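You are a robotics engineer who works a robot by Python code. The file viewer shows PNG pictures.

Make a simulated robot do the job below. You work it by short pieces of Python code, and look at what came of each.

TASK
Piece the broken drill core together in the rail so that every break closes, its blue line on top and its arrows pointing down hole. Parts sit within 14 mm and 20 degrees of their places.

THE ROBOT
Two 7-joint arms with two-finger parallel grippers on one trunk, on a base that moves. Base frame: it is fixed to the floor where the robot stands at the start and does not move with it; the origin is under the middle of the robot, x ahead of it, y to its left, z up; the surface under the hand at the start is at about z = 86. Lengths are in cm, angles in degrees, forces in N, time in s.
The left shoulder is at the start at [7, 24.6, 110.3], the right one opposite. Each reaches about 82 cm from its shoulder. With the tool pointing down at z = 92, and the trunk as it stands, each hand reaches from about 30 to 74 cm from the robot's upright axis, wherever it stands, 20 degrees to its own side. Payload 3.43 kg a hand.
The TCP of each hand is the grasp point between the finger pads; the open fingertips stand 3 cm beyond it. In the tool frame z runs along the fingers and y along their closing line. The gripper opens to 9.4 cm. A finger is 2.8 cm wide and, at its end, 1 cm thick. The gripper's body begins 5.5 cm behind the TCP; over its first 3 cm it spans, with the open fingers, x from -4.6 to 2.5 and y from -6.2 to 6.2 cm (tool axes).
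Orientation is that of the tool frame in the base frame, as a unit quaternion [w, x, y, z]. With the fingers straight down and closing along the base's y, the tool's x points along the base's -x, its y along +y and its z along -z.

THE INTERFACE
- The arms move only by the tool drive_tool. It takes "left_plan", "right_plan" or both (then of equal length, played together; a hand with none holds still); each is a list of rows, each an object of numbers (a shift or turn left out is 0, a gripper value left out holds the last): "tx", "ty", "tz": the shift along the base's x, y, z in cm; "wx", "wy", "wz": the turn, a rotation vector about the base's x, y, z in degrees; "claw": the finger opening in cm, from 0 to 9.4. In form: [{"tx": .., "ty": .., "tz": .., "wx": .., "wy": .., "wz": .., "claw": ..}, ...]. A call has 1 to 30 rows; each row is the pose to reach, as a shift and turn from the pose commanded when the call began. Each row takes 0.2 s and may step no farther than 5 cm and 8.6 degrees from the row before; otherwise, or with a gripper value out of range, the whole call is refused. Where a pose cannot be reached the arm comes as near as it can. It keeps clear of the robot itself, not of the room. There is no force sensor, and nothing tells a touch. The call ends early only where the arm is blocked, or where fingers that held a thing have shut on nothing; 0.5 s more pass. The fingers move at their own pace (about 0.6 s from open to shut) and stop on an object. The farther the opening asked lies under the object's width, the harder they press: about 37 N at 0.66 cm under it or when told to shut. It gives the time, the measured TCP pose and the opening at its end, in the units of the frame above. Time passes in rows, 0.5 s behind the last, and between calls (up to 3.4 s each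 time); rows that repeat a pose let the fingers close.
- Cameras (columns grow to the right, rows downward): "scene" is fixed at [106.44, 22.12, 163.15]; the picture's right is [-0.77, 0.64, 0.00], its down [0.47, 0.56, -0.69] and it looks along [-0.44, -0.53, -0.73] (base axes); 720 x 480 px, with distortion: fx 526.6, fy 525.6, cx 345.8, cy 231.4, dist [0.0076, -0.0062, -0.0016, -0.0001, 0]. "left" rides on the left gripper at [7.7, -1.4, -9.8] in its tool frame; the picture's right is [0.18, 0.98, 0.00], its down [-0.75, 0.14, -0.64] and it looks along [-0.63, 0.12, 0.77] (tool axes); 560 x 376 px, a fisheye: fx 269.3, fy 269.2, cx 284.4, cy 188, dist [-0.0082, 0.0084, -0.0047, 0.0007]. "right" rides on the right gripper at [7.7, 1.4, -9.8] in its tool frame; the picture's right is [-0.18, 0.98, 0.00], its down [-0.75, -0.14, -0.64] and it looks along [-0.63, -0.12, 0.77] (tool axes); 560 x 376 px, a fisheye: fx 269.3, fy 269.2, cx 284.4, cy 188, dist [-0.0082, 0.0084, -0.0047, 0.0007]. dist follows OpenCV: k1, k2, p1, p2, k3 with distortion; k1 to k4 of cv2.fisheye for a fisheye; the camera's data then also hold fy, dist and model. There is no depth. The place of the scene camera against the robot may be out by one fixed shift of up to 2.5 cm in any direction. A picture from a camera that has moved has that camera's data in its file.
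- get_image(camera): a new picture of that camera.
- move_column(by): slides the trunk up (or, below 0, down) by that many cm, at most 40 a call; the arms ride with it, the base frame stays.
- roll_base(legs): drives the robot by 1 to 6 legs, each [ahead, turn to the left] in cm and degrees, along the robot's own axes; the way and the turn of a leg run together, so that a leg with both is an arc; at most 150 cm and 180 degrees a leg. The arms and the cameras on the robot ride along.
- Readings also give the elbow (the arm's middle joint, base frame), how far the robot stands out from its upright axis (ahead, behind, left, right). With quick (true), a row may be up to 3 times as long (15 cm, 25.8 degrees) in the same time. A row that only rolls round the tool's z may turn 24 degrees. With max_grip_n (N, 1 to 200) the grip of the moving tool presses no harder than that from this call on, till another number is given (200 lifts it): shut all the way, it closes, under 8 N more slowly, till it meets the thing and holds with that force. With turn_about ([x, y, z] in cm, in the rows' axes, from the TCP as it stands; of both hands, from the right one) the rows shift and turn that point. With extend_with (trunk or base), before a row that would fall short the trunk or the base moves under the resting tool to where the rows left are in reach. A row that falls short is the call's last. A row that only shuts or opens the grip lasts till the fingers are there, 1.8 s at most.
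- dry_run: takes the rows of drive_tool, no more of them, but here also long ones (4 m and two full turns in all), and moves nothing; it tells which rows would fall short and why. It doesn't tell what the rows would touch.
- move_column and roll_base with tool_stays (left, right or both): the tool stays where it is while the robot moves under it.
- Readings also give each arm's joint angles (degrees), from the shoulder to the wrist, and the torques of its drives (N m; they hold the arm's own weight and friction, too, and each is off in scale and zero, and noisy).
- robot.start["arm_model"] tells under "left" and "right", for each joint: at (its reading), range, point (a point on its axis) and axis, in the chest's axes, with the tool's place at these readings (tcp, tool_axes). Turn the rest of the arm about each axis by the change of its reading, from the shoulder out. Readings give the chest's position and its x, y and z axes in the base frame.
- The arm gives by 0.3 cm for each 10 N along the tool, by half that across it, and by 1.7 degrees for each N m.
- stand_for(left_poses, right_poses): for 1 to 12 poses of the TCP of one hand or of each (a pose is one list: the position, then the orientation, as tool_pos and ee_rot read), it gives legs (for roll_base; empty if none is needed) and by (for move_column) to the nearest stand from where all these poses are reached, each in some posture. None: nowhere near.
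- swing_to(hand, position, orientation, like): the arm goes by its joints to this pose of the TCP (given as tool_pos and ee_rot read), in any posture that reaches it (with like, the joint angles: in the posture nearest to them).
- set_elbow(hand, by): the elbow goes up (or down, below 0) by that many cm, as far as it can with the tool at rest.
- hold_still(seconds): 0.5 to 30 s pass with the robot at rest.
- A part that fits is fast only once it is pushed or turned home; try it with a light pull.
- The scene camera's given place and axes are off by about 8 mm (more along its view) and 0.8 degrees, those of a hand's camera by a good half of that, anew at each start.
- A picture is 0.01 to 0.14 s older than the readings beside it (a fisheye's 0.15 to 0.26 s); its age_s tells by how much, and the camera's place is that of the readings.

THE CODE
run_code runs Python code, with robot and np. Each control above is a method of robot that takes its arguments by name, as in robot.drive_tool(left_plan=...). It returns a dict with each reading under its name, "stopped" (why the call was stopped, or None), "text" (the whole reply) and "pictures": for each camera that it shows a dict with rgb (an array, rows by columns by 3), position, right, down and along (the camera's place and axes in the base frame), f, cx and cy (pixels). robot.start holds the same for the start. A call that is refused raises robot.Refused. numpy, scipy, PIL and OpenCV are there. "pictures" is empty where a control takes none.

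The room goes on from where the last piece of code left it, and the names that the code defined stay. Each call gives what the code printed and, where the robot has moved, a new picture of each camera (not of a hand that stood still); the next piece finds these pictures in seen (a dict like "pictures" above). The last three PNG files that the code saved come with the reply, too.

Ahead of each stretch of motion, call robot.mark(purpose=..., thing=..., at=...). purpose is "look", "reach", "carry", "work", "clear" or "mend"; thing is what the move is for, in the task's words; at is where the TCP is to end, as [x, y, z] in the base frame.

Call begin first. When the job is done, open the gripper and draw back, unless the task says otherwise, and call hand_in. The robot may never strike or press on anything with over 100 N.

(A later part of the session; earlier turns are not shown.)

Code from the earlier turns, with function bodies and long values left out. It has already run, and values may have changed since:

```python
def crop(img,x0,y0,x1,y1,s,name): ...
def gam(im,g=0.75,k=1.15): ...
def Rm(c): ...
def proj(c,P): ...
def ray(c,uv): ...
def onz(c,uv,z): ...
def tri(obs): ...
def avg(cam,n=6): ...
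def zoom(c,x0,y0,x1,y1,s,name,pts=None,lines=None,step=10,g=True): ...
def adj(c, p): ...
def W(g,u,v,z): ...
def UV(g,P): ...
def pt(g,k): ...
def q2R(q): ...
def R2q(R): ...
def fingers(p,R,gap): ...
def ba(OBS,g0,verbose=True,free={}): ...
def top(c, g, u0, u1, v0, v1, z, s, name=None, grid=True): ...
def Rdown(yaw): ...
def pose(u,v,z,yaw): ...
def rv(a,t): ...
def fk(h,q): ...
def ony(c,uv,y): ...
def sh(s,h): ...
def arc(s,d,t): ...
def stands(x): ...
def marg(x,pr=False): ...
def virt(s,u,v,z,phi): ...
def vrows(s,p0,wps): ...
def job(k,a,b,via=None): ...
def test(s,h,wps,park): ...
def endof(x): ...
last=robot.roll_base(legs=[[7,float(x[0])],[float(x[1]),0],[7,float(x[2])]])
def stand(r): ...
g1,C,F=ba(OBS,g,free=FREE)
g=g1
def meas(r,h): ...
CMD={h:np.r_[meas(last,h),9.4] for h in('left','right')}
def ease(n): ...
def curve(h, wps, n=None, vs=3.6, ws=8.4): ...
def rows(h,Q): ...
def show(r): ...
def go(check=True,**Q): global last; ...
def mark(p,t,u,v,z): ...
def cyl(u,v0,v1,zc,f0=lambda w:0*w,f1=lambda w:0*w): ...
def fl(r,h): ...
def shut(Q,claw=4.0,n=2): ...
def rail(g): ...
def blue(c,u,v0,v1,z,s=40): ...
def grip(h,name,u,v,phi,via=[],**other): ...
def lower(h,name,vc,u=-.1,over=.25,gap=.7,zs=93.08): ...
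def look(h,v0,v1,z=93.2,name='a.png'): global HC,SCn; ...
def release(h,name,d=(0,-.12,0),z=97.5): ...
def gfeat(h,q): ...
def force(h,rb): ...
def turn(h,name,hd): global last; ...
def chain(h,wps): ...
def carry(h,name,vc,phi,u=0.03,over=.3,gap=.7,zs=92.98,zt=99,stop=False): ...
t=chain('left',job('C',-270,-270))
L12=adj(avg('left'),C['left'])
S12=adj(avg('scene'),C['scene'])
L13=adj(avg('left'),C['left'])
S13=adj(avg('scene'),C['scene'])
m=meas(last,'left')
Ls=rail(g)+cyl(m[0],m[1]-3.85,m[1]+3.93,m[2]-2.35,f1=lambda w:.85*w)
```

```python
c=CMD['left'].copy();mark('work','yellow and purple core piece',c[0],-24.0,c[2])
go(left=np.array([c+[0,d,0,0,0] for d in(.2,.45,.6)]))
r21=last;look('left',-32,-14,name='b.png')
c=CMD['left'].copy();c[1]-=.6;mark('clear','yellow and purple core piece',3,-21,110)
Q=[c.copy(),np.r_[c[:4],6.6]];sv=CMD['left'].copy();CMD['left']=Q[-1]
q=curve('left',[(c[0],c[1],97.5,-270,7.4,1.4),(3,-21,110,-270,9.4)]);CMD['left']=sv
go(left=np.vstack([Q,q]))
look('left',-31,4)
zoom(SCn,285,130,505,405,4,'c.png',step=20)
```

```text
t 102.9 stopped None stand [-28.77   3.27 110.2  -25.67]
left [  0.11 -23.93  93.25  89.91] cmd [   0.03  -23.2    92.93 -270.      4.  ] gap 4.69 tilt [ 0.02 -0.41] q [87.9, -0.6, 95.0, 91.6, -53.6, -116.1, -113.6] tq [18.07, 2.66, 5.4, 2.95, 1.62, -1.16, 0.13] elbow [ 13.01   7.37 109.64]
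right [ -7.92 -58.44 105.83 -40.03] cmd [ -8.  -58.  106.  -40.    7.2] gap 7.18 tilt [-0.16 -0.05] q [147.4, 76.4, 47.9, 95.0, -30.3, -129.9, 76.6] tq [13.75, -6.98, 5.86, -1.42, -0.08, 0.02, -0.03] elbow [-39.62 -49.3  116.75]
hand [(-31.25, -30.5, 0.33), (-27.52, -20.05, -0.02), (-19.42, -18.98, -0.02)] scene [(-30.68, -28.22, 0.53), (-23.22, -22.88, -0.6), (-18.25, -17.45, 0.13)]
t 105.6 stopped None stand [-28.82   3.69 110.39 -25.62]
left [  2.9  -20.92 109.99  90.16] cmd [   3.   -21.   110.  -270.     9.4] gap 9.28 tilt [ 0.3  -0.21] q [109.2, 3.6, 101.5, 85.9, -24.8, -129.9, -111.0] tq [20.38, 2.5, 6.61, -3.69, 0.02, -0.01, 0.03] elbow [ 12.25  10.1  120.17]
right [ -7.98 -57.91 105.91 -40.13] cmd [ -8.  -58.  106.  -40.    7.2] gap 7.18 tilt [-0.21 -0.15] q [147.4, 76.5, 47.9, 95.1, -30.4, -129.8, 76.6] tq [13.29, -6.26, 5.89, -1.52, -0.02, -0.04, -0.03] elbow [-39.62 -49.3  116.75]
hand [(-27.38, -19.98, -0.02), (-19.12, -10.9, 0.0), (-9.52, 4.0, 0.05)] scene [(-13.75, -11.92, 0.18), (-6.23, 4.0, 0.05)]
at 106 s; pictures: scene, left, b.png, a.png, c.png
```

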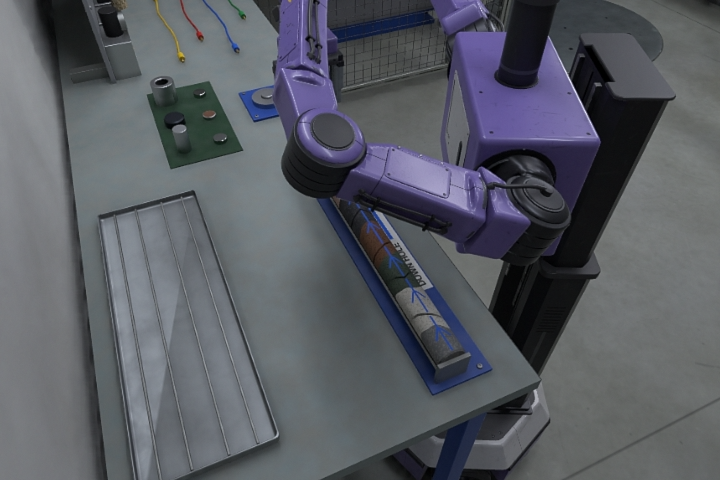

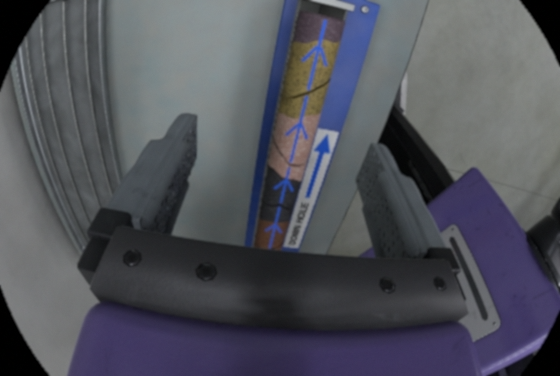

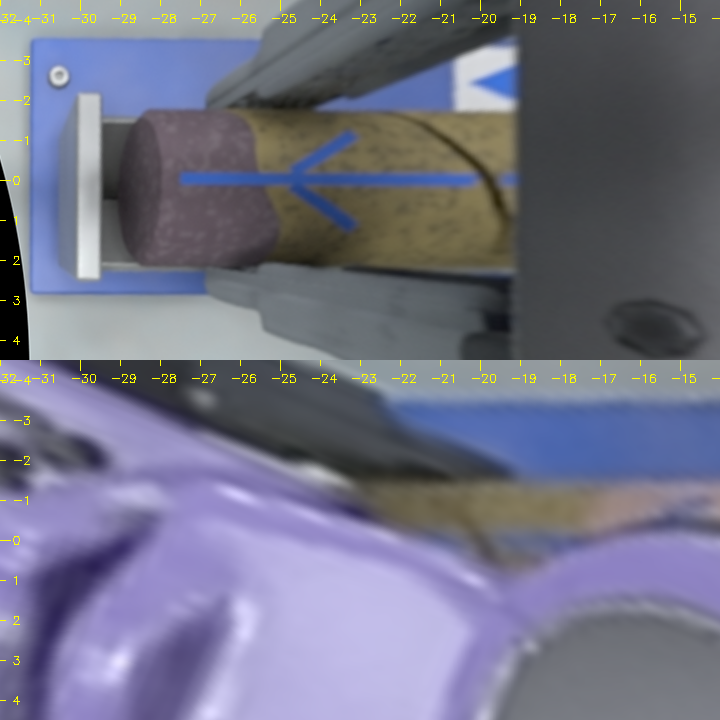

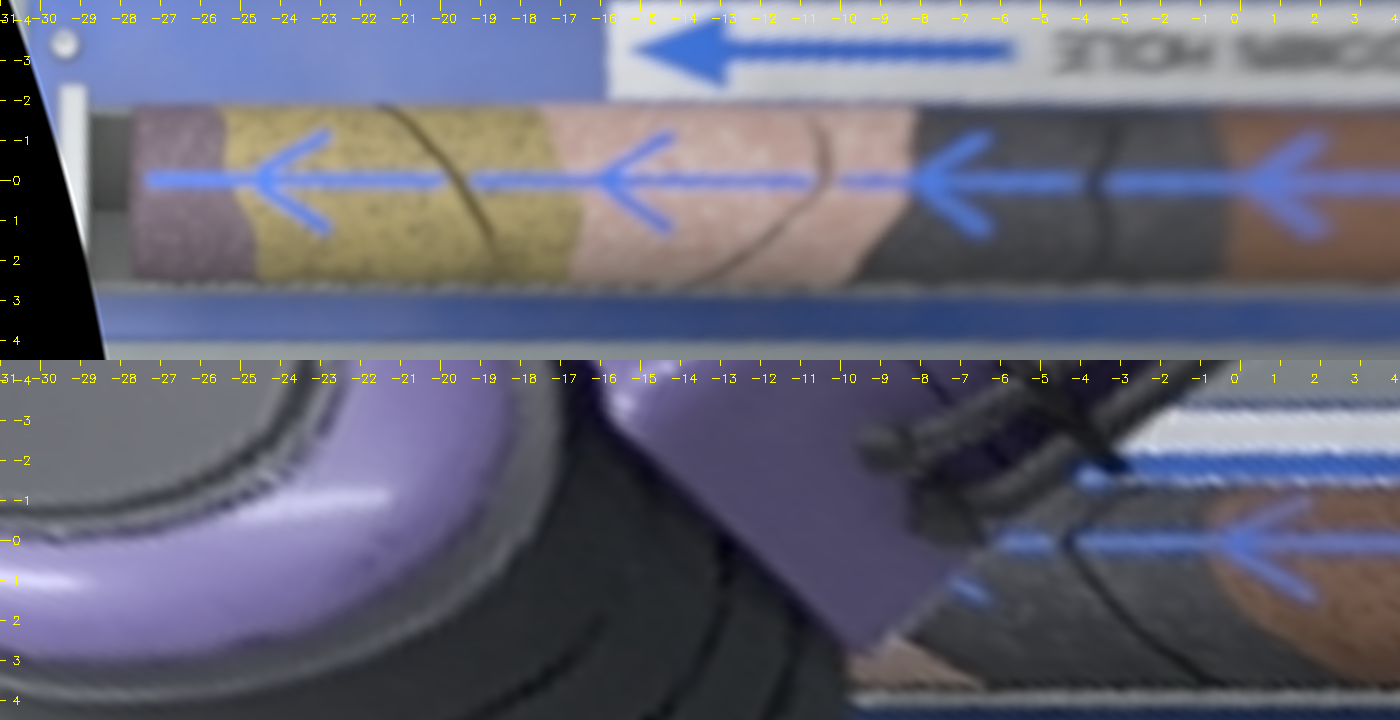

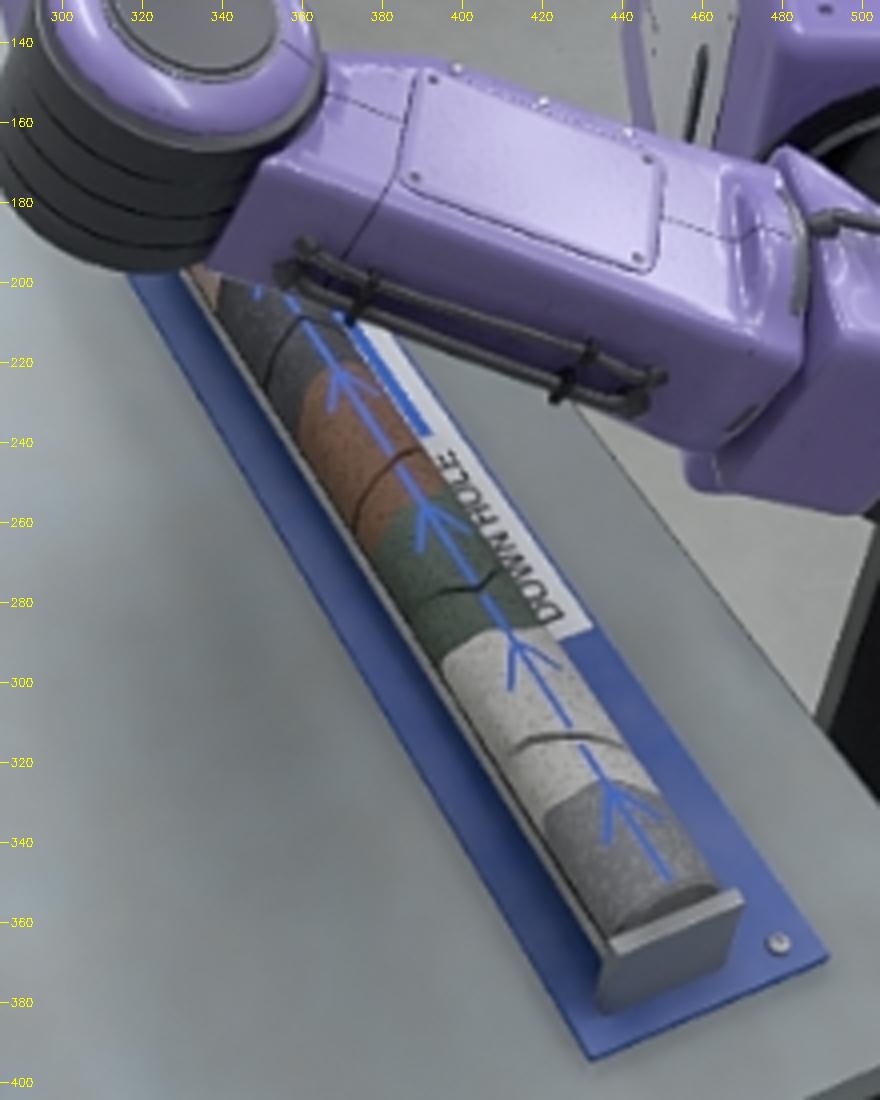

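Request:
hand_in()

```text
Handed in.
```

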